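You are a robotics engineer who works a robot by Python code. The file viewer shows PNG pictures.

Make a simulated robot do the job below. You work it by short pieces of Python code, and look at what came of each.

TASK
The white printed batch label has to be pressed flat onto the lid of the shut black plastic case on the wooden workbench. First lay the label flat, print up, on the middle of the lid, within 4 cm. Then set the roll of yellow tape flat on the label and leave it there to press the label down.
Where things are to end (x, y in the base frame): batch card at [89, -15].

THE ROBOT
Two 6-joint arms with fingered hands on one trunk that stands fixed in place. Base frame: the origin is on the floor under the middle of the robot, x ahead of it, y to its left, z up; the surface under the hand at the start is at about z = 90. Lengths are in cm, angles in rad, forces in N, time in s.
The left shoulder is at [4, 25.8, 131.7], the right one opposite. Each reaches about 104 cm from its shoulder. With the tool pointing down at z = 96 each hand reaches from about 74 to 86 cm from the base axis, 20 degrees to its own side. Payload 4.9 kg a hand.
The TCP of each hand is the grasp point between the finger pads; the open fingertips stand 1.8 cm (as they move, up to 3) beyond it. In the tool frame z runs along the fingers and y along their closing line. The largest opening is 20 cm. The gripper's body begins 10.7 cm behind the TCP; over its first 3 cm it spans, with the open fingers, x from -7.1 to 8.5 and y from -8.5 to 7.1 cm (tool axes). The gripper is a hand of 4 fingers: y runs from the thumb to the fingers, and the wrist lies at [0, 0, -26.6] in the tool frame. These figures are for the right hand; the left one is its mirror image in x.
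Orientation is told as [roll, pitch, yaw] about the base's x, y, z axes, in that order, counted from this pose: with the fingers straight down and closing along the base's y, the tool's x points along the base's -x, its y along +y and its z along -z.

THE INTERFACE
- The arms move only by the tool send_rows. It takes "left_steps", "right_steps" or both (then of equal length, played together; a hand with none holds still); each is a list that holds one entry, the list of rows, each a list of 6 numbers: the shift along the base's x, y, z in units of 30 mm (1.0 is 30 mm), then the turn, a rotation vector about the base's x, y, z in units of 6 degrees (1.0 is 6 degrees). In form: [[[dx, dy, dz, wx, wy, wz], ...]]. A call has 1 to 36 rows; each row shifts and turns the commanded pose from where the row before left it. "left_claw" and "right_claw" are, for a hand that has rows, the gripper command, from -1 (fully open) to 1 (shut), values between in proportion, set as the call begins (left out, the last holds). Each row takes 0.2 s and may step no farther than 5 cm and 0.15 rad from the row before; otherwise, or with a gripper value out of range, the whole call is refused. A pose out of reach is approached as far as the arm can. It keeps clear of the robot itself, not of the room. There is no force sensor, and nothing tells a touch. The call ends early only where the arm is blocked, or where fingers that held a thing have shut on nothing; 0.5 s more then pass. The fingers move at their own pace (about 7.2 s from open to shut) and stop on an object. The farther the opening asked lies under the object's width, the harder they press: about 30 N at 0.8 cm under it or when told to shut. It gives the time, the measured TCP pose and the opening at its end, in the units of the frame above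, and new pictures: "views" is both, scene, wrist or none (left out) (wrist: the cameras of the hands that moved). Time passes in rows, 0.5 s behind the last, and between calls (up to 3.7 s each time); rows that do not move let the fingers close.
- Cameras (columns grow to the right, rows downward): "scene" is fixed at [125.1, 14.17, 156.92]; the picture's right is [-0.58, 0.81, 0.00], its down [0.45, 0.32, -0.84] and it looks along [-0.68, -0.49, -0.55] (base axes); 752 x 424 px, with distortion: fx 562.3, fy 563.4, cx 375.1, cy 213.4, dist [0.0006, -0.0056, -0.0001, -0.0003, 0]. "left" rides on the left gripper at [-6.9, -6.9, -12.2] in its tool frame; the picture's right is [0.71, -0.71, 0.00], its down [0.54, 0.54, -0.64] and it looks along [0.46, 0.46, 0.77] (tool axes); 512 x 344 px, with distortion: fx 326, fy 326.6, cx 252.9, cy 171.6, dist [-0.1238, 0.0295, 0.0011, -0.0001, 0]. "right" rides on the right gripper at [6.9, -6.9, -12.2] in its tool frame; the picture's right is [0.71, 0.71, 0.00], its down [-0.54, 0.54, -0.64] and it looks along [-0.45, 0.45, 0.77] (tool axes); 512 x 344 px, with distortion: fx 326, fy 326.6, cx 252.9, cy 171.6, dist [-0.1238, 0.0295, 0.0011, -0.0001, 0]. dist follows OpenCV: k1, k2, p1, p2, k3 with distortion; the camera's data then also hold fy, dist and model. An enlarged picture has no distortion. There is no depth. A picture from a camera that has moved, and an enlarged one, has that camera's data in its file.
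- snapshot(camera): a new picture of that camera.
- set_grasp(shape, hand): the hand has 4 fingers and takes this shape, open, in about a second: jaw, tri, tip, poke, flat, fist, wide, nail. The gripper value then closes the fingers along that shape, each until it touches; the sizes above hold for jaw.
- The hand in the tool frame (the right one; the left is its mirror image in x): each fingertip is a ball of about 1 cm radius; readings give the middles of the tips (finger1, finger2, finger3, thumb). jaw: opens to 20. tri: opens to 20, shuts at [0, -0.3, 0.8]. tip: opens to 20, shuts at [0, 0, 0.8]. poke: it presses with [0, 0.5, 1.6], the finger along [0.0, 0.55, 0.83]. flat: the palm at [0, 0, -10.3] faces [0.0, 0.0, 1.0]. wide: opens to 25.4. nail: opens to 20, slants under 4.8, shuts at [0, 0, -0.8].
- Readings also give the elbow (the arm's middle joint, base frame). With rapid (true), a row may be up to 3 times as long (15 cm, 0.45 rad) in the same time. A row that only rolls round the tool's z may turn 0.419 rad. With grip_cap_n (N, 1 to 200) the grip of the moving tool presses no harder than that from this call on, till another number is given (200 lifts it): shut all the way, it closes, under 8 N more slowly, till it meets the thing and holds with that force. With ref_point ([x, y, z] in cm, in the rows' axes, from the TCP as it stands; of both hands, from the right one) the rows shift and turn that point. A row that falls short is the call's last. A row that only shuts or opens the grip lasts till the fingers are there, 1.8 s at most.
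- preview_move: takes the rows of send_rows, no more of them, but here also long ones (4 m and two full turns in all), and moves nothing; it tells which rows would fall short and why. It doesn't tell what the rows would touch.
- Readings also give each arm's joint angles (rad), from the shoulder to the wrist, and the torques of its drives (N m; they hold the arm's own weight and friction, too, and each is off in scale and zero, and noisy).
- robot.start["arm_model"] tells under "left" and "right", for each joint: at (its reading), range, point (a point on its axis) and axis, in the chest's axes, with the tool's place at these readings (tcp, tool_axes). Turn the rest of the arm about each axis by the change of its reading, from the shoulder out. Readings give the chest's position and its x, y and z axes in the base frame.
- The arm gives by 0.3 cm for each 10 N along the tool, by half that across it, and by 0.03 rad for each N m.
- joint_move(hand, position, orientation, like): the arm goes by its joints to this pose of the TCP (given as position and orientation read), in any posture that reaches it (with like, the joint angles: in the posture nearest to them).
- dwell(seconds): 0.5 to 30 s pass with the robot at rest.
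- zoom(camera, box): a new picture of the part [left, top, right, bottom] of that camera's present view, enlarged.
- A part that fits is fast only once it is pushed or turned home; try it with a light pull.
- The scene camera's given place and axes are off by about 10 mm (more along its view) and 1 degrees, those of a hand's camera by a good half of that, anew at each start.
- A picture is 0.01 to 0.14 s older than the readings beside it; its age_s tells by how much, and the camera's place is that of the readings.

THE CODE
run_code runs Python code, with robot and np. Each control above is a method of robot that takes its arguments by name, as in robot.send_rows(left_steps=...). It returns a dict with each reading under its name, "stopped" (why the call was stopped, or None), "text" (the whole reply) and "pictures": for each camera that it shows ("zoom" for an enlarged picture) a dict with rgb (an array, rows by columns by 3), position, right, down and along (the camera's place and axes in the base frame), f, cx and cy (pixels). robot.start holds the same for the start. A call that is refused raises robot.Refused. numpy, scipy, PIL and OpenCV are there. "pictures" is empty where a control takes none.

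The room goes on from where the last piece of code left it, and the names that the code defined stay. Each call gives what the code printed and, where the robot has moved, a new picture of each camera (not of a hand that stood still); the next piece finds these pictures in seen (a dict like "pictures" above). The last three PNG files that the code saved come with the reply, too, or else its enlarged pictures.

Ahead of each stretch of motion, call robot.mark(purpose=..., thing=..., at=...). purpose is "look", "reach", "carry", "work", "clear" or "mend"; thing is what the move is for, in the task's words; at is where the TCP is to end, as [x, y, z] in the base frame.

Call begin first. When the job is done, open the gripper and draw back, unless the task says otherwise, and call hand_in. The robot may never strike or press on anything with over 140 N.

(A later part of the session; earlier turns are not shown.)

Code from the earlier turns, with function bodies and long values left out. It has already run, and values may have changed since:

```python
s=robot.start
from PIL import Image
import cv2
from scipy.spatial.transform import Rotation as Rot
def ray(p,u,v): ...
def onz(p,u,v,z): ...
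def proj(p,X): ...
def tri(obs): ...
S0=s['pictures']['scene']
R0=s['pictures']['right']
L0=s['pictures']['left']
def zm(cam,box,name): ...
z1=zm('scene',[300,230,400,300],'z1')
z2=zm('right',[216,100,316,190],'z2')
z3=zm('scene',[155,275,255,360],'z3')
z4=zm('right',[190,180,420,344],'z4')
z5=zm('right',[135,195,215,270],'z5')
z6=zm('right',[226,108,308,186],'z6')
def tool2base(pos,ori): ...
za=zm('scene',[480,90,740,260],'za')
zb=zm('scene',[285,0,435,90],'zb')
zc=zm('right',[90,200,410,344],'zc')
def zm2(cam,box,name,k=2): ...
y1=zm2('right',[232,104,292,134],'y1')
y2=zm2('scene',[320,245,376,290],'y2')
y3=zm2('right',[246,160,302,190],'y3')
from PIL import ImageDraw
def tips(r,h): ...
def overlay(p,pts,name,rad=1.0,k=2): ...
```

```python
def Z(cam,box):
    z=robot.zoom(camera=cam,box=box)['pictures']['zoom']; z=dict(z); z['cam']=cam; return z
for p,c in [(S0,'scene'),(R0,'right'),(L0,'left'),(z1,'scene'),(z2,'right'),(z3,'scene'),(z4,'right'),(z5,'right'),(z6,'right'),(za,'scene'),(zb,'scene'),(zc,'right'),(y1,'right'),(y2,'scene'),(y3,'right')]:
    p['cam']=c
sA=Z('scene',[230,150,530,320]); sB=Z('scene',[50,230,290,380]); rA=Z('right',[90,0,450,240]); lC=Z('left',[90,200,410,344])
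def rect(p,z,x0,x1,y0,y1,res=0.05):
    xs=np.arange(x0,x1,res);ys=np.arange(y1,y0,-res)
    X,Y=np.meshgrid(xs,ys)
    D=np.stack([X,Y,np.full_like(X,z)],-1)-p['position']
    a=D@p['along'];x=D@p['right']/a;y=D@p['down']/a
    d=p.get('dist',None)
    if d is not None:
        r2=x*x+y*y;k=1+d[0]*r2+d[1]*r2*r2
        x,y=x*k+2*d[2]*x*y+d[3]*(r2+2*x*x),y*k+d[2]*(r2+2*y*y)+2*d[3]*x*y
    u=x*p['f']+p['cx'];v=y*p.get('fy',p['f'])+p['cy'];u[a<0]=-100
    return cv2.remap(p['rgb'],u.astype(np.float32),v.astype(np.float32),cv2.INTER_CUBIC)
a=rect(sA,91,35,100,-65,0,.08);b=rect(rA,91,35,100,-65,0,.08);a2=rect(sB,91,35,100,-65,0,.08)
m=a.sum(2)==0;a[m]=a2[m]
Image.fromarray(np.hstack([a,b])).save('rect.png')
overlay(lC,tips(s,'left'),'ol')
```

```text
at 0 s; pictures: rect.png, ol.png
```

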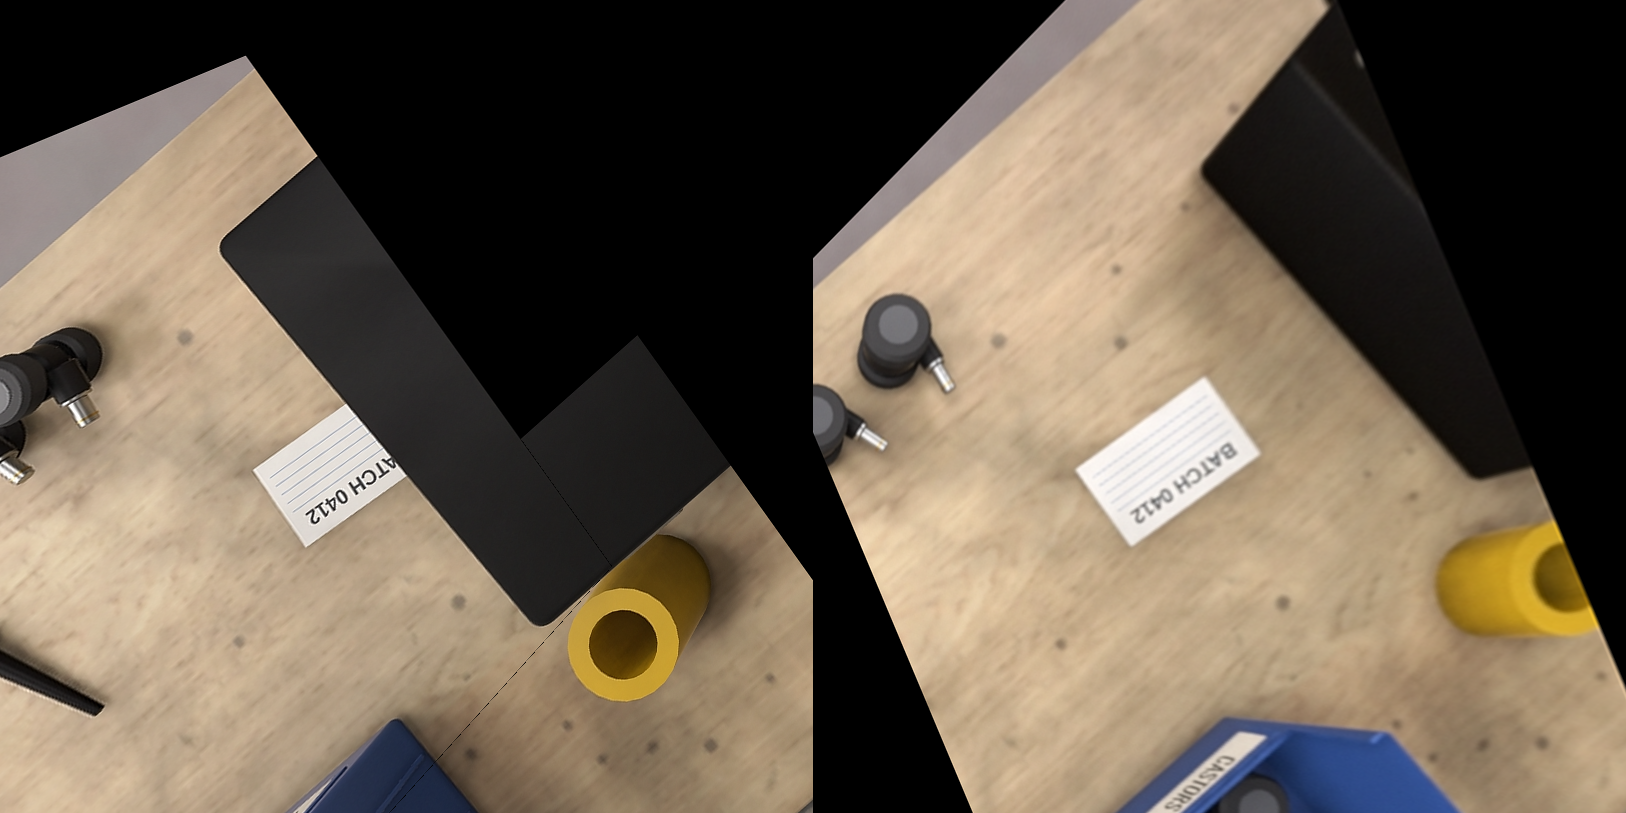

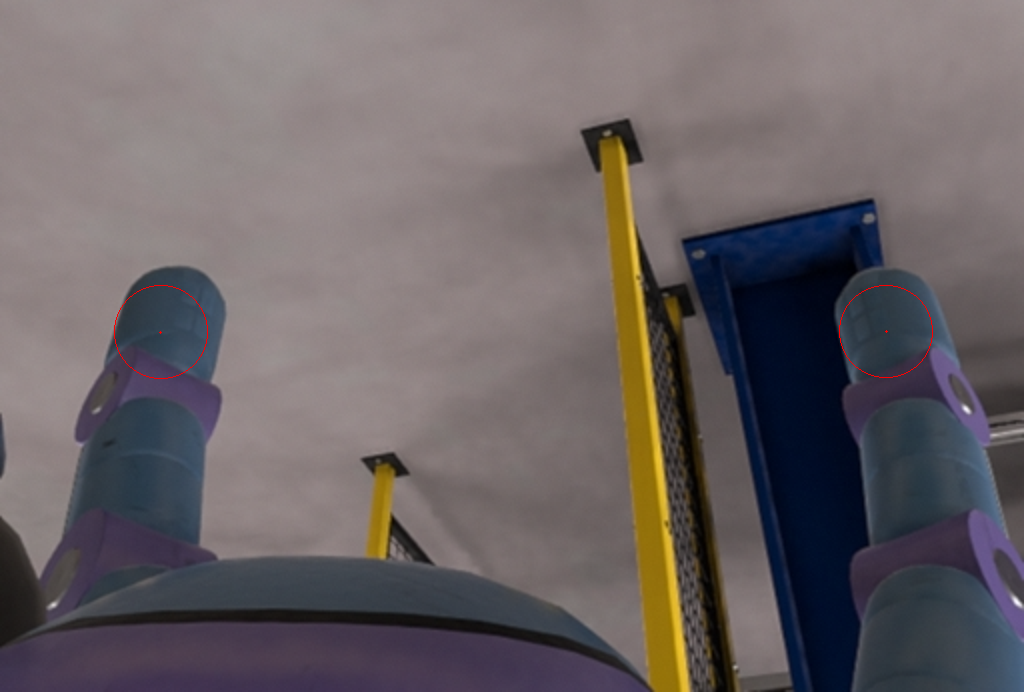

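```python
from scipy.optimize import least_squares
CAL={'scene':np.zeros(6),'right':np.zeros(6),'left':np.zeros(6)}; ZT=91.0
def cor(p,cal=None):
    c=(cal or CAL)[p['cam']]
    M=np.stack([p['right'],p['down'],p['along']],1)
    q=dict(p); q['position']=p['position']+M@c[:3]; M2=M@Rot.from_rotvec(c[3:]).as_matrix()
    q['right'],q['down'],q['along']=M2.T
    return q
def norm_pts(p,uv):
    K=np.array([[p['f'],0,p['cx']],[0,p.get('fy',p['f']),p['cy']],[0,0,1.]])
    d=p.get('dist',None); d=np.zeros(5) if d is None else np.array(d,float)
    n=cv2.undistortPointsIter(np.array(uv,float).reshape(-1,1,2),K,d,None,None,(3,100,1e-9))[:,0]
    return np.c_[n,np.ones(len(n))]
def nonz(q,n,z):
    r=n@np.stack([q['right'],q['down'],q['along']]); return q['position']+r*((z-q['position'][2])/r[:,2])[:,None]
def woodmask(im):
    h=cv2.cvtColor(cv2.GaussianBlur(im,(0,0),1),cv2.COLOR_RGB2HSV)
    return (h[...,0]>8)&(h[...,0]<24)&(h[...,1]>35)&(h[...,1]<135)&(h[...,2]>70)
def match(p,q,box,res=.08,w=32,sr=24,th=.75):
    x0,x1,y0,y1=box;pc,qc=cor(p),cor(q)
    A=rect(pc,ZT,*box,res);B=rect(qc,ZT,*box,res)
    def hp(im):
        g=np.log(cv2.cvtColor(im,cv2.COLOR_RGB2GRAY).astype(np.float32)+5);m=woodmask(im).astype(np.float32)
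        m=cv2.erode(m,np.ones((5,5)))
        f=lambda s:cv2.GaussianBlur(g*m,(0,0),s)/(cv2.GaussianBlur(m,(0,0),s)+1e-4)
        return (f(2)-f(10))*m,m
    a,ma=hp(A);b,mb=hp(B);PA=[];PB=[]
    for i in range(w+sr,a.shape[0]-w-sr,w):
        for j in range(w+sr,a.shape[1]-w-sr,w):
            if ma[i-w:i+w,j-w:j+w].mean()<.98 or mb[i-w:i+w,j-w:j+w].mean()<.98: continue
            r=cv2.matchTemplate(b[i-w-sr:i+w+sr,j-w-sr:j+w+sr],a[i-w:i+w,j-w:j+w],cv2.TM_CCOEFF_NORMED)
            _,mx,_,(x,y)=cv2.minMaxLoc(r)
            if mx<th or min(x,y)<1 or max(x,y)>2*sr-1: continue
            dx=.5*(r[y,x-1]-r[y,x+1])/(r[y,x-1]-2*mx+r[y,x+1]);dy=.5*(r[y-1,x]-r[y+1,x])/(r[y-1,x]-2*mx+r[y+1,x])
            PA.append([x0+j*res,y1-i*res,ZT]);PB.append([x0+(j+x+dx-sr)*res,y1-(i+y+dy-sr)*res,ZT])
    if not PA: print('no match'); return None
    print('matches',len(PA),'mean shift',np.mean(np.array(PB)-PA,0))
    return (p,norm_pts(p,proj(pc,PA)),q,norm_pts(q,proj(qc,PB)))
PAIRS=[m for m in [match(sA,rA,(25,100,-75,0)),match(sB,rA,(55,105,-75,-30))] if m]
TL,TR=tips(s,'left'),tips(s,'right')
KNOWN=[(za,TL,np.array([[257,590],[1171,712],[1004,307],[281,226]])/2),
       (zb,TR,np.array([[1231,428],[1083,679],[286,603],[520,369]])/2),
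       (zc,TR[1:3],np.array([[879,371],[143,376]])/2),
       (lC,TL[1:3],np.array([[172,318],[889,319]])/2)]
ZPRIOR=(90.5,1.0)
def BA():
    global CAL,ZT
    def un(x): return {'scene':x[:6],'right':x[6:12],'left':x[12:18]},x[18]
    def f(x,verb=False):
        cal,z=un(x);r=[]
        r+=list(x[:6]/[.6,.6,1.0,.01,.01,.01]);r+=list(x[6:18]/([.4,.4,.5,.007,.007,.007]*2));r.append((z-ZPRIOR[0])/ZPRIOR[1])
        for p,X,uv in KNOWN:
            q=cor(p,cal);n=norm_pts(p,uv);c=(X-q['position'])@np.stack([q['right'],q['down'],q['along']],1)
            e=(c[:,:2]-n[:,:2]*c[:,2:]).ravel();r+=list(e/.1)
            if verb:print('known',e)
        for p,n,q,m in PAIRS:
            e=(nonz(cor(p,cal),n,z)-nonz(cor(q,cal),m,z))[:,:2].ravel()
            if verb:print('pair',len(n),np.median(abs(e)))
            e=e/.08;e=np.sign(e)*np.sqrt(2*(np.sqrt(1+e*e)-1))
            r+=list(e*min(1,np.sqrt(12/len(n))))
        return np.array(r)
    o=least_squares(f,np.r_[CAL['scene'],CAL['right'],CAL['left'],ZT],x_scale=np.r_[([1]*3+[.01]*3)*3,1])
    CAL,ZT=un(o.x);f(o.x,True)
    sd=np.sqrt(np.diag(np.linalg.inv(o.jac.T@o.jac)))
    for k in CAL:print(k,CAL[k][:3],np.degrees(CAL[k][3:]))
    print('ZT',ZT,sd[18])
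BA()
C=np.array([onz(cor(z6),u,v,ZT) for u,v in [(124.5,68),(328,27),(378,288.5),(200,319.5)]])
print(C,[np.linalg.norm(C[i]-C[(i+1)%4]) for i in range(4)],np.mean(C,0))
```

```text
matches 96 mean shift [ 0.51 -0.21  0.  ]
matches 26 mean shift [1.25 0.08 0.  ]
known [ 0.01  0.   -0.07  0.    0.03  0.04  0.09  0.09]
known [-0.09  0.   -0.03 -0.05  0.03 -0.05 -0.04 -0.03]
known [ 0.03  0.02  0.02 -0.09]
known [-0.01  0.02  0.   -0.01]
pair 96 0.020051715244919777
pair 26 0.018934193150538903
scene [ 0.04  0.06 -1.03] [-0.33 -0.13 -0.93]
right [-0.08 -0.83  0.48] [0.03 0.34 0.06]
left [-0.13  0.19 -0.22] [-0.08 -0.07 -0.04]
ZT 89.99028689679218 0.11998587729729403
[[ 60.06 -43.52  89.99]
 [ 55.6  -37.35  89.99]
 [ 65.94 -29.88  89.99]
 [ 70.4  -36.07  89.99]] [np.float64(7.61172080112497), np.float64(12.754485929750272), np.float64(7.625453727790993), np.float64(12.74649564926112)] [ 63.   -36.7   89.99]
at 0 s; pictures: none, as the robot has not moved
```

```python
ZT=90.0
E=np.array([onz(cor(S0),1138/2,847/2,ZT),onz(cor(S0),800/2,70/2,ZT),onz(cor(R0),880/2,100/2,ZT),onz(cor(R0),857/2,595/2,ZT),onz(cor(L0),193/2,181/2,ZT),onz(cor(L0),700/2,8/2,ZT)])
print(E)
ang=np.arctan2(*(E[4]-E[1])[1::-1]);print(np.degrees(ang))
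ev=np.array([np.cos(ang),np.sin(ang),0]);nv=np.array([-np.sin(ang),np.cos(ang),0]);up=np.array([0,0,1.])
def EN(X): X=np.array(X,float); return np.stack([X@ev,X@nv,X@up],-1)
def B(e,n,z): return e*ev+n*nv+z*up
print(EN(E)); print('card',EN(C),EN(C.mean(0)))
print('case bottom',EN([onz(cor(z4),68,101,ZT),onz(cor(z4),379,31,ZT)]))
X,e=tri([(cor(S0),464/2,578/2),(cor(z4),56,200)]);print('case corner',X,EN(X),e)
zl=X[2]
print(EN([onz(cor(S0),u/2,v/2,zl) for u,v in [(464,578),(918,556),(1005,847),(421,847)]]),EN([onz(cor(z4),u,v,zl) for u,v in [(56,200),(162,338)]]),'goal',EN([89,-15,0]))
X,e=tri([(cor(z3),345,164.5),(cor(z5),245.5,213.5)]);print('tape',X,EN(X),e);TP=X
for p,pts in [(z3,[(210,187),(380,77),(479,143),(310,257),(262,180),(427,150)]),(z5,[(151,201),(341,220),(250,270),(240,154),(188,206),(303,219)])]:
    print([round(float(np.linalg.norm(onz(cor(p),u,v,X[2])-X)),2) for u,v in pts])
X,e=tri([(cor(S0),895/2,426/2),(cor(R0),790/2,131/2)]);print('castor',X,EN(X),e)
X,e=tri([(cor(S0),841/2,453/2),(cor(R0),700/2,150/2)]);print('castor pin',X,EN(X),e)
print('bin bottom',EN([onz(cor(S0),506/2,488/2,ZT),onz(cor(S0),272/2,498/2,ZT)]))
X,e=tri([(cor(S0),497/2,381/2),(cor(R0),252/2,366/2)]);print('bin top',X,EN(X),e)
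print('shoulders',EN([4,25.8,131.6]),EN([4,-25.8,131.6]))
# finger joint geometry from the scene picture (left hand finger2: plane x=+-1.2 in the tool frame)
P,R=tool2base(s['left_position'],s['left_orientation'])
for u,v in [(1157,594),(1155,358)]:
    o,r=ray(cor(za),u/2,v/2);o=(o-P)@R;r=r@R;print(o+r*(-1.2-o[0])/r[0])
o,r=ray(cor(S0),1055/2,177/2);o=(o-P)@R;r=r@R;print('thumb',o+r*(-1.2-o[0])/r[0])
o,r=ray(cor(S0),1352/2,182/2);o=(o-P)@R;r=r@R;print('base',o+r*(0-o[0])/r[0])
```

```text
[[  69.81    8.25   90.  ]
 [ -69.54 -114.63   90.  ]
 [  36.63  -20.95   90.  ]
 [  93.2    29.64   90.  ]
 [  93.81   28.95   90.  ]
 [  59.73   -0.93   90.  ]]
41.31343328959256
[[  57.88  -39.9    90.  ]
 [-127.9   -40.19   90.  ]
 [  13.68  -39.92   90.  ]
 [  89.57  -39.26   90.  ]
 [  89.57  -40.19   90.  ]
 [  44.25  -40.13   90.  ]]
card [[ 16.38 -72.34  89.99]
 [ 17.1  -64.76  89.99]
 [ 29.8  -65.98  89.99]
 [ 29.07 -73.57  89.99]] [ 23.09 -69.16  89.99]
case bottom [[ 40.32 -86.42  90.  ]
 [ 40.31 -53.05  90.  ]]
case corner [ 87.32 -38.53 102.16] [ 40.15 -86.59 102.16] [0.12, 0.12]
[[ 40.07 -86.71 102.16]
 [ 40.1  -52.83 102.16]
 [ 65.62 -53.29 102.16]
 [ 62.97 -86.35 102.16]] [[ 40.09 -86.44 102.16]
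 [ 73.89 -86.45 102.16]] goal [ 56.95 -70.02   0.  ]
tape [ 88.47 -46.59  94.72] [ 35.69 -93.41  94.72] [0.01, 0.01]
[4.15, 4.22, 4.22, 4.13, 2.56, 2.58]
[4.16, 4.25, 4.26, 4.12, 2.55, 2.55]
castor [ 40.65 -28.6   94.9 ] [ 11.65 -48.32  94.9 ] [0.03, 0.03]
castor pin [ 44.95 -32.21  92.44] [ 12.5  -53.87  92.44] [0.03, 0.03]
bin bottom [[  12.68  -87.43   90.  ]
 [  12.68 -110.03   90.  ]]
bin top [ 67.26 -56.68 102.76] [ 13.1  -86.97 102.76] [0.13, 0.13]
shoulders [ 20.04  16.74 131.6 ] [-14.03 -22.02 131.6 ]
[-1.2  10.68 -1.81]
[-1.2   9.3  -5.65]
thumb [-1.2  -9.   -5.77]
base [  0.     5.77 -10.28]
at 0 s; pictures: none, as the robot has not moved
```

```python
from scipy.spatial.transform import Slerp
AM=s['arm_model'];CH=np.array([0,0,131.68])
def fk(h,q):
    m=AM[h];R=np.eye(3);t=np.zeros(3);pts=[]
    for i in range(7):
        a=np.array(m['axis'][i]);p=np.array(m['point'][i]);pts.append(R@p+t+CH)
        if not a.any():continue
        Ri=Rot.from_rotvec(a/np.linalg.norm(a)*(q[i]-m['at'][i])).as_matrix()
        t=t+R@(p-Ri@p);R=R@Ri
    return R@np.array(m['tcp'])+t+CH,R@np.array(m['tool_axes']).T,pts
IDX=[0,1,3,4,5,6]
def ik(h,P,R,q0):
    rg=np.array(AM[h]['range'])[IDX]
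    def f(x):
        q=np.zeros(7);q[IDX]=x;p,r,_=fk(h,q)
        return np.r_[p-P,30*Rot.from_matrix(r@R.T).as_rotvec()]
    o=least_squares(f,np.clip(np.array(q0)[IDX],rg[:,0]+1e-4,rg[:,1]-1e-4),bounds=(rg[:,0],rg[:,1]),max_nfev=40)
    q=np.zeros(7);q[IDX]=o.x;return q,np.linalg.norm(o.fun)
def Rdown(yaw): return Rot.from_euler('z',yaw,degrees=True).as_matrix()@np.diag([-1,1,-1.])
def Rtilt(az,tilt,yaw):
    "tool z leans by tilt (deg) from straight down toward azimuth az; yaw as for a hand pointing down"
    a=np.radians(az);ax=np.array([np.sin(a),-np.cos(a),0])
    return Rot.from_rotvec(ax*np.radians(tilt)).as_matrix()@Rdown(yaw)
def seg(P0,R0_,P1,R1,n):
    sl=Slerp([0,1],Rot.from_matrix([R0_,R1]))
    return [(P0+(P1-P0)*t,sl(t).as_matrix()) for t in np.linspace(0,1,n+1)[1:]]
def chk(h,poses,q,every=3):
    for i,(P,R) in enumerate(poses):
        q,e=ik(h,P,R,q)
        if i%every==every-1 or i==len(poses)-1 or e>.2: print(i,P,q,round(e,2),'elbow',fk(h,q)[2][3])
    return q
AE=np.degrees(ang)
cc=C.mean(0);cax=(C[2]+C[3]-C[0]-C[1]);cax/=np.linalg.norm(cax);ca=np.degrees(np.arctan2(cax[1],cax[0]));print(ca)
PR,RR=tool2base(s['right_position'],s['right_orientation']);PL,RL=tool2base(s['left_position'],s['left_orientation'])
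for sg,yaw0 in((1,ca-45),(-1,ca-45)):
    print('option',sg)
    P1=cc+sg*2.7*cax+1.8*up;P2=B(27,-44.5,91.8);yaw1=yaw0+(AE-sg*90-ca)
    q=chk('right',seg(PR,RR,P1,Rdown(yaw0),3)+seg(P1,Rdown(yaw0),P2,Rdown(yaw1),6),s['right_joint angles'])
    for yw in (-14-45,-14+45,-14+135):
        print(' tape yaw',yw,'from',yaw1)
        Rt=Rtilt(-14,25,yw)
        chk('right',seg(P2+10*up,Rdown(yaw1),np.array([88.2,-46.5,93.6]),Rt,6)+seg(np.array([88.2,-46.5,108]),Rt,np.array([88.7,-15,106]),Rt,6),q,6)
print('left')
Rp=Rtilt(AE-90,90,AE);print(Rp.T)
Pp=B(27,-36.8,90.3)
ql=chk('left',seg(PL,RL,Pp+8*nv,Rp,12)+seg(Pp+8*nv,Rp,Pp,Rp,3),s['left_joint angles'])
Pq=B(57,-64.5,108)
ql=chk('left',seg(Pp,Rp,Pq,Rtilt(AE-90,58,AE),9)+seg(Pq,Rtilt(AE-90,58,AE),B(57,-64.5,104),Rtilt(AE-90,38,AE),3),ql)
```

```text
3 [ 75.35 -36.2   96.33] [-0.85  2.57  0.    1.74  1.31  0.06  3.  ] 11.45 elbow [ 29.67 -46.14 149.87]
4 [ 81.78 -41.35  94.97] [-0.93  2.57  0.    1.59  1.69  0.07  3.  ] 13.04 elbow [ 31.12 -46.14 147.64]
5 [ 88.2 -46.5  93.6] [-1.01  2.57  0.    1.44  2.09  0.06  3.  ] 15.97 elbow [ 32.27 -46.14 145.49]
6 [ 88.28 -41.25 107.67] [-0.74  2.57  0.    1.51  2.86 -0.25  2.39] 16.29 elbow [ 27.58 -46.14 152.52]
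7 [ 88.37 -36.   107.33] [-0.7   2.57  0.    1.61  2.86 -0.18  2.37] 18.91 elbow [ 26.71 -46.14 153.46]
8 [ 88.45 -30.75 107.  ] [-0.66  2.57  0.    1.7   2.86 -0.11  2.35] 21.75 elbow [ 25.86 -46.14 154.31]
9 [ 88.53 -25.5  106.67] [-0.63  2.57  0.    1.78  2.86 -0.05  2.33] 24.79 elbow [ 25.04 -46.14 155.08]
10 [ 88.62 -20.25 106.33] [-0.65  2.57  0.    1.85  2.08  0.14  3.  ] 27.77 elbow [ 25.54 -46.14 154.62]
11 [ 88.7 -15.  106. ] [-0.64  2.57  0.    1.9   2.05  0.2   3.  ] 30.98 elbow [ 25.21 -46.14 154.92]
option -1
1 [ 54.74 -41.7  102.65] [-0.59  2.57  0.    1.81 -0.91  0.89  1.75] 0.96 elbow [ 24.25 -46.14 155.76]
2 [ 60.81 -38.28  91.79] [-0.84  2.57  0.    1.72 -0.65  0.58  1.57] 6.85 elbow [ 29.48 -46.14 150.15]
3 [ 58.95 -34.5   91.79] [-0.8   2.57  0.    1.83 -0.69  0.51  1.39] 7.95 elbow [ 28.65 -46.14 151.24]
4 [ 57.09 -30.72  91.79] [-0.76  2.57  0.    1.93 -0.73  0.44  1.22] 9.21 elbow [ 27.9  -46.14 152.15]
5 [ 55.23 -26.94  91.8 ] [-0.73  2.57  0.    2.03 -0.78  0.37  1.04] 10.62 elbow [ 27.23 -46.14 152.9 ]
6 [ 53.37 -23.16  91.8 ] [-0.7   2.57  0.    2.11 -0.83  0.3   0.87] 12.18 elbow [ 26.66 -46.14 153.51]
7 [ 51.52 -19.38  91.8 ] [-0.68  2.57  0.    2.19 -0.9   0.24  0.71] 13.87 elbow [ 26.19 -46.14 153.99]
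8 [ 49.66 -15.6   91.8 ] [-0.66  2.57  0.    2.27 -1.01  0.17  0.59] 15.68 elbow [ 25.83 -46.14 154.34]
 tape yaw -59 from 86.31343328959255
0 [ 56.08 -20.75 100.43] [-0.52  2.57  0.    2.14 -0.59  0.38  0.5 ] 12.29 elbow [ 22.43 -46.14 157.19]
1 [ 62.51 -25.9   99.07] [-0.63  2.57  0.    1.96 -0.38  0.36  0.67] 10.6 elbow [ 25.11 -46.14 155.01]
2 [ 68.93 -31.05  97.7 ] [-0.74  2.57  0.    1.79 -0.16  0.33  0.82] 9.92 elbow [ 27.55 -46.14 152.55]
3 [ 75.35 -36.2   96.33] [-0.85  2.57  0.    1.61  0.08  0.31  0.98] 10.38 elbow [ 29.72 -46.14 149.81]
4 [ 81.78 -41.35  94.97] [-0.97  2.57  0.    1.43  0.29  0.31  1.17] 12.04 elbow [ 31.61 -46.14 146.78]
5 [ 88.2 -46.5  93.6] [-1.08  2.57  0.    1.24  0.42  0.34  1.43] 14.86 elbow [ 33.19 -46.14 143.43]
6 [ 88.28 -41.25 107.67] [-0.8   2.57  0.    1.41 -0.01  0.36  1.84] 15.94 elbow [ 28.74 -46.14 151.12]
7 [ 88.37 -36.   107.33] [-0.76  2.57  0.    1.51  0.13  0.29  1.75] 18.58 elbow [ 27.89 -46.14 152.16]
8 [ 88.45 -30.75 107.  ] [-0.72  2.57  0.    1.6   0.34  0.23  1.57] 21.4 elbow [ 27.17 -46.14 152.97]
9 [ 88.53 -25.5  106.67] [-0.69  2.57  0.    1.69  0.63  0.2   1.3 ] 24.38 elbow [ 26.55 -46.14 153.63]
10 [ 88.62 -20.25 106.33] [-0.67  2.57  0.    1.76  0.96  0.2   0.98] 27.51 elbow [ 26.02 -46.14 154.16]
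11 [ 88.7 -15.  106. ] [-0.65  2.57  0.    1.82  1.23  0.22  0.71] 30.78 elbow [ 25.56 -46.14 154.6 ]
 tape yaw 31 from 86.31343328959255
0 [ 56.08 -20.75 100.43] [-0.51  2.57  0.    2.16 -0.75  0.37  0.4 ] 13.11 elbow [ 22.07 -46.14 157.44]
1 [ 62.51 -25.9   99.07] [-0.61  2.57  0.    2.   -0.64  0.33  0.4 ] 12.03 elbow [ 24.58 -46.14 155.48]
2 [ 68.93 -31.05  97.7 ] [-0.72  2.57  0.    1.82 -0.45  0.3   0.34] 11.63 elbow [ 27.01 -46.14 153.14]
3 [ 75.35 -36.2   96.33] [-0.83  2.57  0.    1.64 -0.18  0.28  0.19] 11.95 elbow [ 29.3  -46.14 150.39]
4 [ 81.78 -41.35  94.97] [-0.95  2.57  0.    1.44  0.14  0.29  0.  ] 13.02 elbow [ 31.39 -46.14 147.16]
5 [ 88.2 -46.5  93.6] [-1.08  2.57  0.    1.24  0.42  0.34 -0.14] 14.87 elbow [ 33.19 -46.14 143.44]
6 [ 88.28 -41.25 107.67] [-0.8   2.57  0.    1.41 -0.01  0.36  0.27] 15.94 elbow [ 28.74 -46.14 151.12]
7 [ 88.37 -36.   107.33] [-0.76  2.57  0.    1.51  0.13  0.29  0.18] 18.59 elbow [ 27.89 -46.14 152.16]
8 [ 88.45 -30.75 107.  ] [-0.72  2.57  0.    1.6   0.34  0.23 -0.  ] 21.41 elbow [ 27.17 -46.14 152.97]
9 [ 88.53 -25.5  106.67] [-0.69  2.57  0.    1.69  0.63  0.2  -0.27] 24.39 elbow [ 26.55 -46.14 153.63]
10 [ 88.62 -20.25 106.33] [-0.67  2.57  0.    1.76  0.96  0.2  -0.59] 27.52 elbow [ 26.02 -46.14 154.16]
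11 [ 88.7 -15.  106. ] [-0.65  2.57  0.    1.82  1.23  0.22 -0.87] 30.79 elbow [ 25.56 -46.14 154.6 ]
 tape yaw 121 from 86.31343328959255
0 [ 56.08 -20.75 100.43] [-0.5   2.57  0.    2.17 -0.85  0.38  0.23] 13.96 elbow [ 21.84 -46.14 157.6 ]
1 [ 62.51 -25.9   99.07] [-0.59  2.57  0.    2.02 -0.84  0.35  0.06] 13.37 elbow [ 24.22 -46.14 155.79]
2 [ 68.93 -31.05  97.7 ] [-0.7   2.57  0.    1.85 -0.72  0.3  -0.19] 13.08 elbow [ 26.62 -46.14 153.56]
3 [ 75.35 -36.2   96.33] [-0.81  2.57  0.    1.67 -0.43  0.26 -0.6 ] 13.17 elbow [ 28.97 -46.14 150.83]
4 [ 81.78 -41.35  94.97] [-0.94  2.57  0.    1.46  0.02  0.26 -1.18] 13.73 elbow [ 31.2  -46.14 147.5 ]
5 [ 88.2 -46.5  93.6] [-1.08  2.57  0.    1.24  0.42  0.34 -1.71] 14.87 elbow [ 33.19 -46.14 143.44]
6 [ 88.28 -41.25 107.67] [-0.8   2.57  0.    1.41 -0.01  0.36 -1.3 ] 15.95 elbow [ 28.74 -46.14 151.12]
7 [ 88.37 -36.   107.33] [-0.76  2.57  0.    1.51  0.13  0.29 -1.4 ] 18.59 elbow [ 27.89 -46.14 152.16]
8 [ 88.45 -30.75 107.  ] [-0.72  2.57  0.    1.6   0.34  0.23 -1.57] 21.41 elbow [ 27.16 -46.14 152.98]
9 [ 88.53 -25.5  106.67] [-0.69  2.57  0.    1.69  0.64  0.2  -1.85] 24.39 elbow [ 26.54 -46.14 153.63]
10 [ 88.62 -20.25 106.33] [-0.67  2.57  0.    1.76  0.96  0.2  -2.16] 27.52 elbow [ 26.01 -46.14 154.16]
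11 [ 88.7 -15.  106. ] [-0.65  2.57  0.    1.82  1.23  0.22 -2.44] 30.79 elbow [ 25.56 -46.14 154.6 ]
left
[[-0.75 -0.66  0.  ]
 [-0.    0.   -1.  ]
 [ 0.66 -0.75 -0.  ]]
0 [ 70.71   2.91 126.93] [ 1.64 -0.28  0.    0.43  1.45 -2.86  2.91] 3.65 elbow [ 39.52  15.45 137.54]
1 [ 67.86   2.3  123.6 ] [ 1.4  -0.28  0.    0.78  1.53 -2.86  3.  ] 6.9 elbow [ 39.92  15.63 128.68]
2 [ 65.     1.69 120.27] [ 0.93 -0.34  0.    1.46  1.46 -2.85  3.  ] 7.53 elbow [ 34.17  13.39 113.28]
3 [ 62.14   1.08 116.94] [ 0.69 -0.4   0.    1.75  1.41 -2.79  3.  ] 6.22 elbow [ 28.54  11.4  107.32]
4 [ 59.29   0.47 113.61] [ 0.52 -0.4   0.    1.92  1.43 -2.71  3.  ] 4.1 elbow [ 23.94  11.23 103.52]
5 [ 56.43  -0.14 110.28] [ 0.37 -0.4   0.    2.06  1.44 -2.61  3.  ] 1.44 elbow [ 19.36  11.23 100.79]
7 [ 50.72  -1.36 103.62] [-0.04 -0.4   0.    2.23  1.28 -2.08  2.63] 0.46 elbow [ 5.95 11.23 97.23]
8 [ 47.86  -1.98 100.29] [-0.25 -0.4   0.    2.26  1.28 -1.79  2.39] 0.7 elbow [-1.47 11.23 97.61]
9 [45.01 -2.59 96.96] [-0.44 -0.4   0.    2.23  1.36 -1.54  2.15] 0.84 elbow [-7.77 11.23 99.25]
10 [42.15 -3.2  93.63] [-0.59 -0.4   0.    2.15  1.52 -1.35  1.88] 0.85 elbow [-12.35  11.23 101.29]
11 [39.29 -3.81 90.3 ] [-0.68 -0.4   0.    2.03  1.75 -1.25  1.62] 0.74 elbow [-15.16  11.23 102.99]
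12 [41.05 -5.81 90.3 ] [-0.61 -0.4   0.    1.97  1.74 -1.25  1.63] 1.9 elbow [-13.1   11.23 101.71]
13 [42.81 -7.81 90.3 ] [-0.54 -0.4   0.    1.91  1.73 -1.24  1.63] 3.01 elbow [-10.95  11.23 100.58]
14 [44.57 -9.82 90.3 ] [-0.47 -0.4   0.    1.84  1.73 -1.24  1.63] 4.06 elbow [-8.71 11.23 99.6 ]
0 [49.11 -9.93 92.27] [-0.36 -0.4   0.    1.85  1.57 -1.22  1.81] 4.34 elbow [-4.98 11.23 98.36]
1 [ 53.65 -10.04  94.23] [-0.23 -0.4   0.    1.84  1.41 -1.22  1.99] 4.37 elbow [-0.7  11.23 97.5 ]
2 [ 58.18 -10.15  96.2 ] [-0.1  -0.4   0.    1.81  1.27 -1.24  2.16] 4.14 elbow [ 3.96 11.23 97.18]
3 [ 62.72 -10.26  98.17] [ 0.05 -0.4   0.    1.76  1.14 -1.27  2.32] 3.67 elbow [ 8.85 11.23 97.52]
4 [ 67.25 -10.37 100.13] [ 0.19 -0.4   0.    1.68  1.02 -1.3   2.46] 2.93 elbow [13.77 11.23 98.59]
5 [ 71.79 -10.48 102.1 ] [ 0.34 -0.4   0.    1.58  0.91 -1.33  2.58] 1.94 elbow [ 18.56  11.23 100.4 ]
6 [ 76.32 -10.59 104.07] [ 0.49 -0.4   0.    1.46  0.82 -1.34  2.69] 0.68 elbow [ 23.07  11.23 102.92]
8 [ 85.39 -10.82 108.  ] [ 0.86 -0.33  0.    1.05  0.77 -1.32  2.81] 0.0 elbow [ 32.85  13.56 111.17]
11 [ 85.39 -10.82 104.  ] [ 1.11 -0.35  0.    0.67  0.62 -1.47  2.98] 0.0 elbow [ 36.82  12.94 119.02]
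at 0 s; pictures: none, as the robot has not moved
```

```python
rng=np.random.default_rng(0)
def allik(h,P,R,n=40):
    rg=np.array(AM[h]['range']);out=[]
    for _ in range(n):
        q,e=ik(h,P,R,rng.uniform(rg[:,0],rg[:,1]))
        if e<.05 and not any(abs(q-o).max()<.05 for o in out):out.append(q)
    return out
def rows(P,R,poses):
    out=[]
    for p,r in poses:
        out.append([float(x) for x in np.r_[(p-P)/3,np.degrees(Rot.from_matrix(r@R.T).as_rotvec())/6]]);P,R=p,r
    return out
for yw in (ca-135,ca-45,ca+45,ca+135):
    print('card',round(yw),allik('right',cc+2*up,Rdown(yw)))
for yw in (AE-135,AE-45,AE+45,AE+135):
    print('edge',round(yw),allik('right',B(34,-44.5,91.8),Rdown(yw)))
for yw in (-149,-59,31,121):
    print('tape',yw,allik('right',np.array([88.2,-46.5,93.2]),Rtilt(-14,26,yw)),'lid',allik('right',np.array([88.7,-15,105.4]),Rtilt(5,26,yw+19)))
for e_,az in ((31,AE-90),(35,AE-90),(35,AE-98),(39,AE-90)):
    Rp=Rtilt(az,90,az+90);Pp=B(e_,-36.8,90.3)
    print(e_,az,allik('left',Pp,Rp))
    print(robot.preview_move(left_steps=[rows(PL,RL,seg(PL,RL,Pp+10*nv,Rp,20)+seg(Pp+10*nv,Rp,Pp,Rp,4))])['text'])
```

```text
card -99 [array([0.57, 0.25, 0.  , 1.48, 2.12, 2.82, 2.02]), array([ 0.57,  0.25,  0.  ,  1.48,  1.5 , -2.82,  1.4 ])]
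card -9 [array([0.57, 0.25, 0.  , 1.48, 2.12, 2.82, 0.45]), array([ 0.57,  0.25,  0.  ,  1.48,  1.5 , -2.82, -0.18])]
card 81 [array([ 0.57,  0.25,  0.  ,  1.48,  2.12,  2.82, -1.13]), array([ 0.57,  0.25,  0.  ,  1.48,  1.5 , -2.82, -1.75])]
card 171 [array([ 0.57,  0.25,  0.  ,  1.48,  2.12,  2.82, -2.7 ]), array([ 0.57,  0.25,  0.  ,  1.48,  1.5 , -2.82,  2.97])]
edge -94 []
edge -4 []
edge 86 []
edge 176 []
tape -149 [array([ 1.12,  0.24,  0.  ,  0.48,  0.48, -1.36,  1.2 ]), array([ 1.12,  0.24,  0.  ,  0.48,  2.85,  1.36, -2.71])] lid [array([ 1.13, -0.14,  0.  ,  0.78,  0.47, -1.76,  1.35]), array([ 1.13, -0.14,  0.  ,  0.78,  2.52,  1.76, -2.88])]
tape -59 [array([ 1.12,  0.24,  0.  ,  0.48,  0.48, -1.36, -0.37]), array([1.12, 0.24, 0.  , 0.48, 2.85, 1.36, 2.  ])] lid [array([ 1.13, -0.14,  0.  ,  0.78,  0.47, -1.76, -0.22]), array([ 1.13, -0.14,  0.  ,  0.78,  2.52,  1.76,  1.83])]
tape 31 [array([ 1.12,  0.24,  0.  ,  0.48,  0.48, -1.36, -1.94]), array([1.12, 0.24, 0.  , 0.48, 2.85, 1.36, 0.43])] lid [array([ 1.13, -0.14,  0.  ,  0.78,  0.47, -1.76, -1.79]), array([ 1.13, -0.14,  0.  ,  0.78,  2.52,  1.76,  0.26])]
tape 121 [array([ 1.12,  0.24,  0.  ,  0.48,  0.48, -1.36,  2.77]), array([ 1.12,  0.24,  0.  ,  0.48,  2.85,  1.36, -1.14])] lid [array([ 1.13, -0.14,  0.  ,  0.78,  0.47, -1.76,  2.92]), array([ 1.13, -0.14,  0.  ,  0.78,  2.52,  1.76, -1.31])]
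31 -48.68656671040744 []
left hand would fall short: row 1, 2, 3, 4, 5, 6, 7, 8, 9, 10, 11, 12, 13, 14, 15, 16, 17, 18, 19, 20, 21, 22, 23, 24 (row 1: joint 5 at its end (1 is at the shoulder); short by 2.3 cm and 0.087 rad; no clear posture reaches the last pose from here)
left fingertips at the last pose, as now bent (base frame): [[56.5, -0.6, 90.2], [48.2, -7.9, 79.2], [40.0, -15.1, 90.2], [48.2, -7.9, 101.2]]
35 -48.68656671040744 [array([-0.38, -0.36,  0.  ,  1.85,  1.62, -1.12,  1.73]), array([-0.38, -0.36,  0.  ,  1.85, -2.13,  1.12, -2.02])]
left hand would fall short: row 1, 2, 3, 4, 5, 6, 7, 8, 9, 10, 11, 12, 13, 14, 15, 16, 17, 18, 19, 20, 21, 22, 23, 24 (row 1: joint 5 at its end (1 is at the shoulder); short by 2.2 cm and 0.087 rad; no clear posture reaches the last pose from here; it does with the tool turned by [-0.279, -0.244, -0.367] rad about the base axes)
left fingertips at the last pose, as now bent (base frame): [[59.5, 2.0, 90.2], [51.2, -5.3, 79.2], [43.0, -12.5, 90.2], [51.2, -5.3, 101.2]]
35 -56.68656671040744 [array([-0.3 , -0.26,  0.  ,  1.81,  1.7 , -1.24,  1.83]), array([-0.3 , -0.26,  0.  ,  1.81, -2.12,  1.24, -1.99])]
left hand would fall short: row 1, 2, 3, 4, 5, 6, 7, 8, 9, 10, 11, 12, 13, 14, 15, 16, 17, 18, 19, 20, 21, 22, 23, 24 (row 1: joint 5 at its end (1 is at the shoulder); short by 2.2 cm and 0.087 rad; no clear posture reaches the last pose from here; it does with the tool turned by [-0.157, -0.105, -0.192] rad about the base axes)
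left fingertips at the last pose, as now bent (base frame): [[60.3, 0.7, 90.2], [51.1, -5.3, 79.2], [41.9, -11.4, 90.2], [51.1, -5.3, 101.2]]
39 -48.68656671040744 [array([-0.3 , -0.25,  0.  ,  1.81,  1.67, -1.06,  1.77]), array([-0.3 , -0.25,  0.  ,  1.81, -2.05,  1.06, -1.94])]
left hand would fall short: row 1, 2, 3, 4, 5, 6, 7, 8, 9, 10, 11, 12, 13, 14, 15, 16, 17, 18, 19, 20, 21, 22, 23, 24 (row 1: joint 5 at its end (1 is at the shoulder); short by 2.1 cm and 0.087 rad; no clear posture reaches the last pose from here; it does with the tool turned by [-0.14, -0.122, -0.192] rad about the base axes)
left fingertips at the last pose, as now bent (base frame): [[62.5, 4.6, 90.2], [54.2, -2.7, 79.2], [46.0, -9.9, 90.2], [54.2, -2.7, 101.2]]
at 0 s; pictures: scene
```

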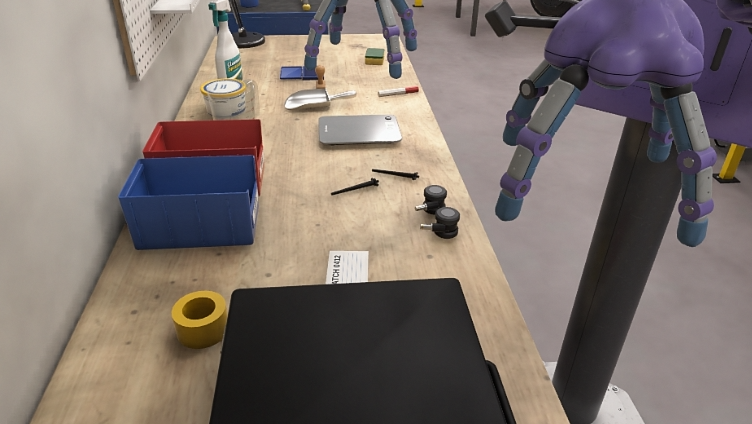

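```python
def jpath(h,q0,q1,n):
    q0=np.array(q0,float);return [fk(h,q0+(q1-q0)*t)[:2] for t in np.linspace(0,1,n+1)[1:]]
qL0=np.array(s['left_joint angles']);qR0=np.array(s['right_joint angles'])
for e_,az,tl in ((33,-60,78),(33,-66,78),(35,-60,78),(35,-66,78),(35,-60,70),(35,-72,78),(38,-60,78),(38,-66,78)):
    Rp=Rtilt(az,tl,az+90);Pp=B(e_,-36.8,92)
    Ppre=Pp+5*nv
    qa,ea=ik('left',Ppre,Rp,[-0.3,-0.26,0,1.81,1.7,-1.24,1.83]);qb,eb=ik('left',Pp,Rp,qa)
    r=robot.preview_move(left_steps=[rows(PL,RL,jpath('left',qL0,qa,24)+seg(Ppre,Rp,Pp,Rp,5))])
    print(e_,az,tl,qb,fk('left',qb)[2][3],r['text'].split('\n')[0])
print(r.keys())
q=np.array([0.4,0.1,0,1.6,1.0,-1.5,-1.5])
for tl in (30,38):
    print(tl)
    po=[((cc-2.8*cax)*(1-t)+B(34,-44.3,90)*t+2.5*up,Rtilt(ca-90+80*t,tl,ca-45+80*t)) for t in np.linspace(0,1,5)]
    chk('right',po,q,1)
for P1,R1 in ((np.array([58,-38,108.]),Rtilt(ca-90,35,ca-45)),(np.array([56,-42,116.]),Rtilt(ca-90,45,ca-45))):
  for q1 in allik('right',P1,R1):
    print('target',q1)
    for P,R in jpath('right',qR0,q1,8):
        d=(P1-PR)/np.linalg.norm(P1-PR);t=np.clip((P-PR)@d,0,np.linalg.norm(P1-PR));print('  ',P,R[:,2],round(np.linalg.norm(P-PR-t*d),1))
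```

```text
33 -60 78 [-0.31 -0.38  0.    1.98  1.37 -1.45  2.14] [-3.54 11.81 97.76] left hand would fall short: row 13, 14, 15, 16, 17, 18, 19, 20, 21, 22, 23, 24 (row 13: the arm would meet the robot's body; short by 2.0 cm and 0.07 rad; no clear posture reaches the last pose from here; it does with the tool turned by [-0.367, -0.122, -0.367] rad about the base axes)
33 -66 78 [-0.24 -0.31  0.    1.93  1.47 -1.54  2.2 ] [-1.25 14.54 96.34] left hand would fall short: row 15, 16, 17, 18, 19, 20, 21, 22, 23, 24, 25, 26, 27, 28, 29 (row 15: the arm would meet the robot's body; short by 1.2 cm and 0.035 rad; no clear posture reaches the last pose from here; it does with the tool turned by [-0.367, -0.087, -0.367] rad about the base axes)
35 -60 78 [-0.27 -0.31  0.    1.96  1.4  -1.42  2.17] [-2.15 14.3  96.57] left hand would fall short: row 15, 16, 17, 18, 19, 20, 21, 22, 23, 24, 25, 26, 27, 28, 29 (row 15: the arm would meet the robot's body; short by 1.7 cm and 0.052 rad; no clear posture reaches the last pose from here; it does with the tool turned by [-0.175, -0.052, -0.175] rad about the base axes)
35 -66 78 [-0.19 -0.24  0.    1.91  1.51 -1.51  2.22] [ 0.22 16.81 95.52] left hand would fall short: row 17, 18, 19, 20, 21, 22, 23, 24, 25, 26, 27, 28, 29 (row 17: the arm would meet the robot's body; short by 1.0 cm and 0.035 rad; no clear posture reaches the last pose from here; it does with the tool turned by [-0.192, -0.035, -0.175] rad about the base axes)
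35 -60 70 [-0.25 -0.39  0.    2.02  1.23 -1.55  2.32] [-1.28 11.68 97.39] left hand would fall short: row 13, 14, 15, 16, 17, 18, 19, 20, 21, 22, 23, 24 (row 13: the arm would meet the robot's body; short by 0.9 cm and 0.035 rad; no clear posture reaches the last pose from here; it does with the tool turned by [-0.384, -0.07, -0.349] rad about the base axes)
35 -72 78 [-0.12 -0.19  0.    1.85  1.61 -1.61  2.25] [ 2.75 18.75 94.91] left hand would fall short: row 28, 29 (row 28: the arm would meet the robot's body; short by 0.5 cm and 0.0 rad; no clear posture reaches the last pose from here; it does with the tool turned by [-0.244, -0.087, 0.0] rad about the base axes)
38 -60 78 [-0.2  -0.22  0.    1.91  1.46 -1.38  2.21] [ 0.04 17.75 95.31] left hand would fall short: row 27, 28, 29 (row 27: the arm would meet the robot's body; short by 0.6 cm and 0.0 rad; no clear posture reaches the last pose from here; it does with the tool turned by [-0.227, -0.122, 0.0] rad about the base axes)
38 -66 78 [-0.13 -0.16  0.    1.86  1.56 -1.48  2.23] [ 2.47 19.93 94.72] every row is in reach
dict_keys(['stopped', 'text', 'every row is in reach', 'left fingertips at the last pose, as now bent (base frame)', 'pictures'])
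30
0 [ 60.73 -38.34  92.49] [ 0.29  0.06  0.    1.85  0.45 -2.26 -0.75] 0.0 elbow [ 17.66 -28.06  96.87]
1 [ 59.24 -31.46  92.49] [ 0.17 -0.08  0.    2.    0.37 -2.12 -1.17] 0.0 elbow [ 13.68 -22.98  95.6 ]
2 [ 57.76 -24.59  92.5 ] [ 0.09 -0.22  0.    2.1   0.35 -2.02 -1.59] 0.0 elbow [ 10.43 -17.54  95.71]
3 [ 56.27 -17.71  92.5 ] [ 0.03 -0.37  0.    2.14  0.38 -1.99 -1.98] 0.0 elbow [  8.34 -12.29  97.02]
4 [ 54.78 -10.83  92.5 ] [ 0.03 -0.4   0.    2.12  0.59 -2.09 -2.22] 1.34 elbow [  8.48 -11.23  97.47]
38
0 [ 60.73 -38.34  92.49] [ 0.22 -0.03  0.    1.89  0.13 -2.04 -0.9 ] 0.0 elbow [ 15.27 -24.85  95.97]
1 [ 59.24 -31.46  92.49] [ 0.08 -0.16  0.    2.05  0.09 -1.85 -1.34] 0.0 elbow [ 10.27 -19.8   95.24]
2 [ 57.76 -24.59  92.5 ] [-0.02 -0.29  0.    2.15  0.15 -1.73 -1.77] 0.0 elbow [  6.48 -15.08  95.87]
3 [ 56.27 -17.71  92.5 ] [-0.08 -0.4   0.    2.2   0.3  -1.73 -2.15] 0.0 elbow [  4.47 -11.3   97.15]
4 [ 54.78 -10.83  92.5 ] [-0.07 -0.4   0.    2.18  0.57 -1.86 -2.38] 0.93 elbow [  4.81 -11.23  97.18]
target [ 0.45 -0.01  0.    2.07  0.71 -2.84 -0.52]
   [ 53.82 -38.86 124.53] [ 0.4   0.43 -0.81] 10.0
   [ 62.28 -32.41 133.87] [ 0.69  0.67 -0.27] 24.0
   [ 66.97 -35.92 144.6 ] [0.82 0.48 0.31] 33.3
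   [ 69.03 -46.62 146.72] [ 0.85 -0.03  0.53] 34.6
   [ 69.38 -55.07 137.43] [ 0.82 -0.5   0.28] 30.1
   [ 67.49 -54.54 122.99] [ 0.71 -0.67 -0.21] 21.6
   [ 63.   -46.69 111.93] [ 0.52 -0.58 -0.62] 10.3
   [ 58. -38. 108.] [ 0.34 -0.47 -0.82] 0.0
target [ 0.45 -0.01  0.    2.07  1.31  2.84  0.08]
   [ 37.3  -35.13 124.95] [-0.22  0.57 -0.79] 14.3
   [ 31.45 -28.13 133.6 ] [-0.47  0.84 -0.28] 25.0
   [ 26.7  -31.15 143.8 ] [-0.7   0.66  0.28] 30.5
   [ 25.41 -42.27 148.51] [-0.79  0.13  0.59] 30.3
   [ 29.29 -54.85 143.92] [-0.69 -0.5   0.52] 24.5
   [ 38.11 -60.9  131.45] [-0.4  -0.91  0.11] 15.0
   [ 49.16 -55.18 117.05] [ 0.   -0.9  -0.43] 10.2
   [ 58. -38. 108.] [ 0.34 -0.47 -0.82] 0.0
target [ 0.5   0.06  0.    2.19  1.2   2.86 -0.07]
   [ 36.93 -35.06 124.84] [-0.22  0.55 -0.81] 14.6
   [ 30.46 -27.64 133.13] [-0.49  0.81 -0.33] 25.7
   [ 24.88 -29.77 143.3 ] [-0.73  0.66  0.2 ] 32.0
   [ 22.65 -39.95 148.88] [-0.84  0.16  0.52] 32.7
   [ 25.79 -52.29 146.23] [-0.75 -0.45  0.49] 27.8
   [ 34.37 -59.43 136.33] [-0.43 -0.89  0.14] 18.2
   [ 45.92 -56.15 124.14] [ 0.01 -0.94 -0.34] 8.3
   [ 56.01 -41.98 115.98] [ 0.41 -0.57 -0.71] 0.0
at 0 s; pictures: scene
```

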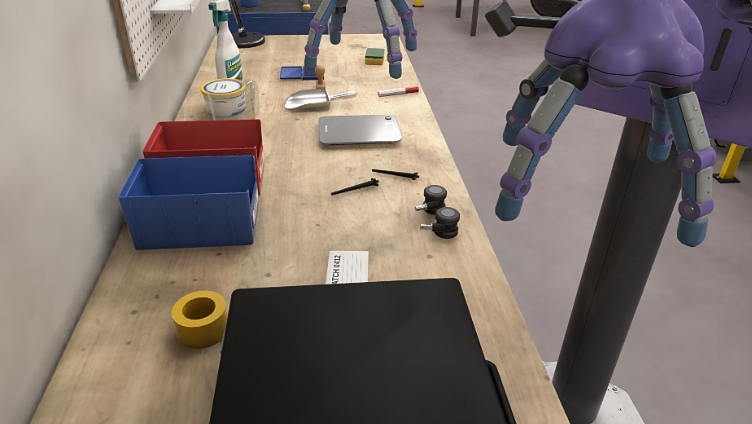

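```python
q=np.array([0.4,0.1,0,1.6,1.0,-1.5,-1.5])
for tl0,tl1,a0,a1,ro in ((35,45,-18,62,45),(35,45,-18,62,-45)):
    print(tl0,tl1,ro)
    po=[((cc-2.8*cax)*(1-t)+B(39,-44.3,90)*t+2.8*up,Rtilt(a0+(a1-a0)*t,tl0+(tl1-tl0)*t,a0+(a1-a0)*t+ro)) for t in np.linspace(0,1,5)]
    chk('right',po,q,1)
def dev(h,q0,q1):
    po=jpath(h,q0,q1,16);P0=fk(h,q0)[0];P1=po[-1][0];L=np.linalg.norm(P1-P0);d=(P1-P0)/L
    return max(np.linalg.norm(P-P0-np.clip((P-P0)@d,0,L)*d) for P,R in po),min(P[2] for P,R in po)
for P1 in ([62,-40,118],[68,-42,118],[68,-48,120]):
  for az,tl in((-20,70),(-20,85),(-20,100),(0,85),(0,100),(15,85)):
    R1=Rtilt(az,tl,az-45);q1,e=ik('right',np.array(P1,float),R1,[0.2,0.3,0,2,0.3,-.8,0])
    print(P1,az,tl,q1,round(e,2),np.round(dev('right',qR0,q1),1))
print('left at lid')
for az in (-42,-49,-56,-64):
    for tl,z in((62,107.3),(62,104.5),(45,104.5),(35,104.5)):
        d=np.array([np.cos(np.radians(az)),np.sin(np.radians(az)),0])
        q1,e=ik('left',np.array([89,-15,z])-5*d,Rtilt(az,tl,az+90),[ 0.86,-0.33,0,1.05,0.77,-1.32,2.81]);print(az,tl,q1,round(e,2))
```

```text
35 45 45
0 [ 60.73 -38.34  92.79] [ 0.1   0.35  0.    2.03  0.73 -1.88 -1.34] 0.0 elbow [ 10.68 -38.77  97.17]
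1 [ 60.18 -30.64  92.79] [ 0.04  0.27  0.    2.1   0.79 -1.77 -1.7 ] 0.0 elbow [  8.69 -35.84  95.89]
2 [ 59.63 -22.93  92.8 ] [ 0.03  0.18  0.    2.1   0.92 -1.74 -2.06] 0.0 elbow [  8.36 -32.4   95.06]
3 [ 59.09 -15.23  92.8 ] [ 0.07  0.06  0.    2.04  1.1  -1.82 -2.37] 0.0 elbow [  9.95 -28.21  94.77]
4 [58.54 -7.53 92.8 ] [ 0.16 -0.06  0.    1.91  1.28 -2.   -2.6 ] 0.0 elbow [ 13.23 -23.49  95.45]
35 45 -45
0 [ 60.73 -38.34  92.79] [ 0.1   0.35  0.    2.03  0.73 -1.88  0.24] 0.0 elbow [ 10.67 -38.78  97.17]
1 [ 60.18 -30.64  92.79] [ 0.04  0.27  0.    2.1   0.79 -1.77 -0.13] 0.0 elbow [  8.68 -35.85  95.89]
2 [ 59.63 -22.93  92.8 ] [ 0.03  0.18  0.    2.1   0.92 -1.74 -0.49] 0.0 elbow [  8.35 -32.41  95.06]
3 [ 59.09 -15.23  92.8 ] [ 0.07  0.06  0.    2.04  1.1  -1.82 -0.8 ] 0.0 elbow [  9.95 -28.23  94.77]
4 [58.54 -7.53 92.8 ] [ 0.16 -0.06  0.    1.91  1.28 -2.   -1.03] 0.0 elbow [ 13.22 -23.5   95.45]
[62, -40, 118] -20 70 [ 0.15  0.53  0.    2.37  0.47 -1.68  0.31] 0.0 [ 25.5 118. ]
[62, -40, 118] -20 85 [-0.04  0.47  0.    2.36 -0.   -1.21  0.25] 0.0 [ 21.4 118. ]
[62, -40, 118] -20 100 [-0.15  0.38  0.    2.27 -0.56 -0.78  0.39] 0.0 [ 17.6 116.9]
[62, -40, 118] 0 85 [-0.35  1.57  0.    2.32 -0.13 -0.95  1.31] 1.6 [ 13.5 117.6]
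[62, -40, 118] 0 100 [-0.39  1.24  0.    2.25 -0.7  -0.81  1.39] 0.0 [ 11.6 115. ]
[62, -40, 118] 15 85 [-0.36  1.57  0.    2.16 -0.6  -0.53  1.51] 4.61 [  8.4 115.8]
[68, -42, 118] -20 70 [ 0.27  0.46  0.    2.18  0.43 -1.58  0.18] 0.0 [ 26.1 118. ]
[68, -42, 118] -20 85 [ 0.11  0.43  0.    2.19  0.02 -1.13  0.15] 0.0 [ 21.8 118. ]
[68, -42, 118] -20 100 [ 0.01  0.37  0.    2.1  -0.52 -0.72  0.34] 0.0 [ 17.2 118. ]
[68, -42, 118] 0 85 [-0.08  1.1   0.    2.15  0.19 -0.68  0.48] 0.0 [ 18.4 118. ]
[68, -42, 118] 0 100 [-0.12  0.87  0.    2.07 -0.54 -0.44  0.79] 0.0 [ 13.8 118. ]
[68, -42, 118] 15 85 [-0.29  1.57  0.    2.02 -0.73 -0.31  1.58] 0.44 [  8.1 116.8]
[68, -48, 120] -20 70 [ 0.25  0.82  0.    2.14  0.63 -1.48  0.35] 0.0 [ 26.7 120. ]
[68, -48, 120] -20 85 [ 0.08  0.81  0.    2.16  0.16 -1.12  0.44] 0.0 [ 22.9 120. ]
[68, -48, 120] -20 100 [-0.01  0.7   0.    2.08 -0.42 -0.81  0.62] 0.0 [ 19. 120.]
[68, -48, 120] 0 85 [-0.25  1.57  0.    2.07 -0.17 -0.62  1.23] 1.33 [ 15.4 119.7]
[68, -48, 120] 0 100 [-0.24  1.27  0.    2.01 -0.78 -0.58  1.48] 0.0 [ 12.6 117.7]
[68, -48, 120] 15 85 [-0.25  1.57  0.    1.87 -1.31 -0.19  2.12] 2.68 [  4.8 116.9]
left at lid
-42 62 [ 0.76 -0.39  0.    1.14  0.61 -1.18  2.83] 0.0
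-42 62 [ 0.74 -0.38  0.    1.11  0.62 -1.12  2.78] 0.0
-42 45 [ 0.95 -0.39  0.    0.89  0.54 -1.37  3.  ] 0.83
-42 35 [ 1.48 -0.37  0.    0.03  0.54 -1.16  3.  ] 1.57
-49 62 [ 0.83 -0.33  0.    1.04  0.81 -1.23  2.72] 0.0
-49 62 [ 0.81 -0.32  0.    1.01  0.81 -1.18  2.66] 0.0
-49 45 [ 1.01 -0.35  0.    0.8   0.66 -1.41  2.91] 0.0
-49 35 [ 1.22 -0.35  0.    0.5   0.61 -1.44  2.98] 0.0
-56 62 [ 0.92 -0.27  0.    0.91  0.99 -1.28  2.59] 0.0
-56 62 [ 0.9  -0.27  0.    0.87  1.   -1.23  2.53] 0.0
-56 45 [ 1.11 -0.3   0.    0.65  0.8  -1.4   2.75] 0.0
-56 35 [ 1.4  -0.32  0.    0.17  0.72 -1.31  2.75] 0.25
-64 62 [ 1.06 -0.22  0.    0.66  1.18 -1.32  2.42] 0.0
-64 62 [ 1.05 -0.21  0.    0.61  1.19 -1.27  2.34] 0.0
-64 45 [ 1.37 -0.25  0.    0.17  0.96 -1.26  2.44] 0.11
-64 35 [ 1.4  -0.29  0.    0.17  0.81 -1.35  2.6 ] 1.75
at 0 s; pictures: none, as the robot has not moved
```

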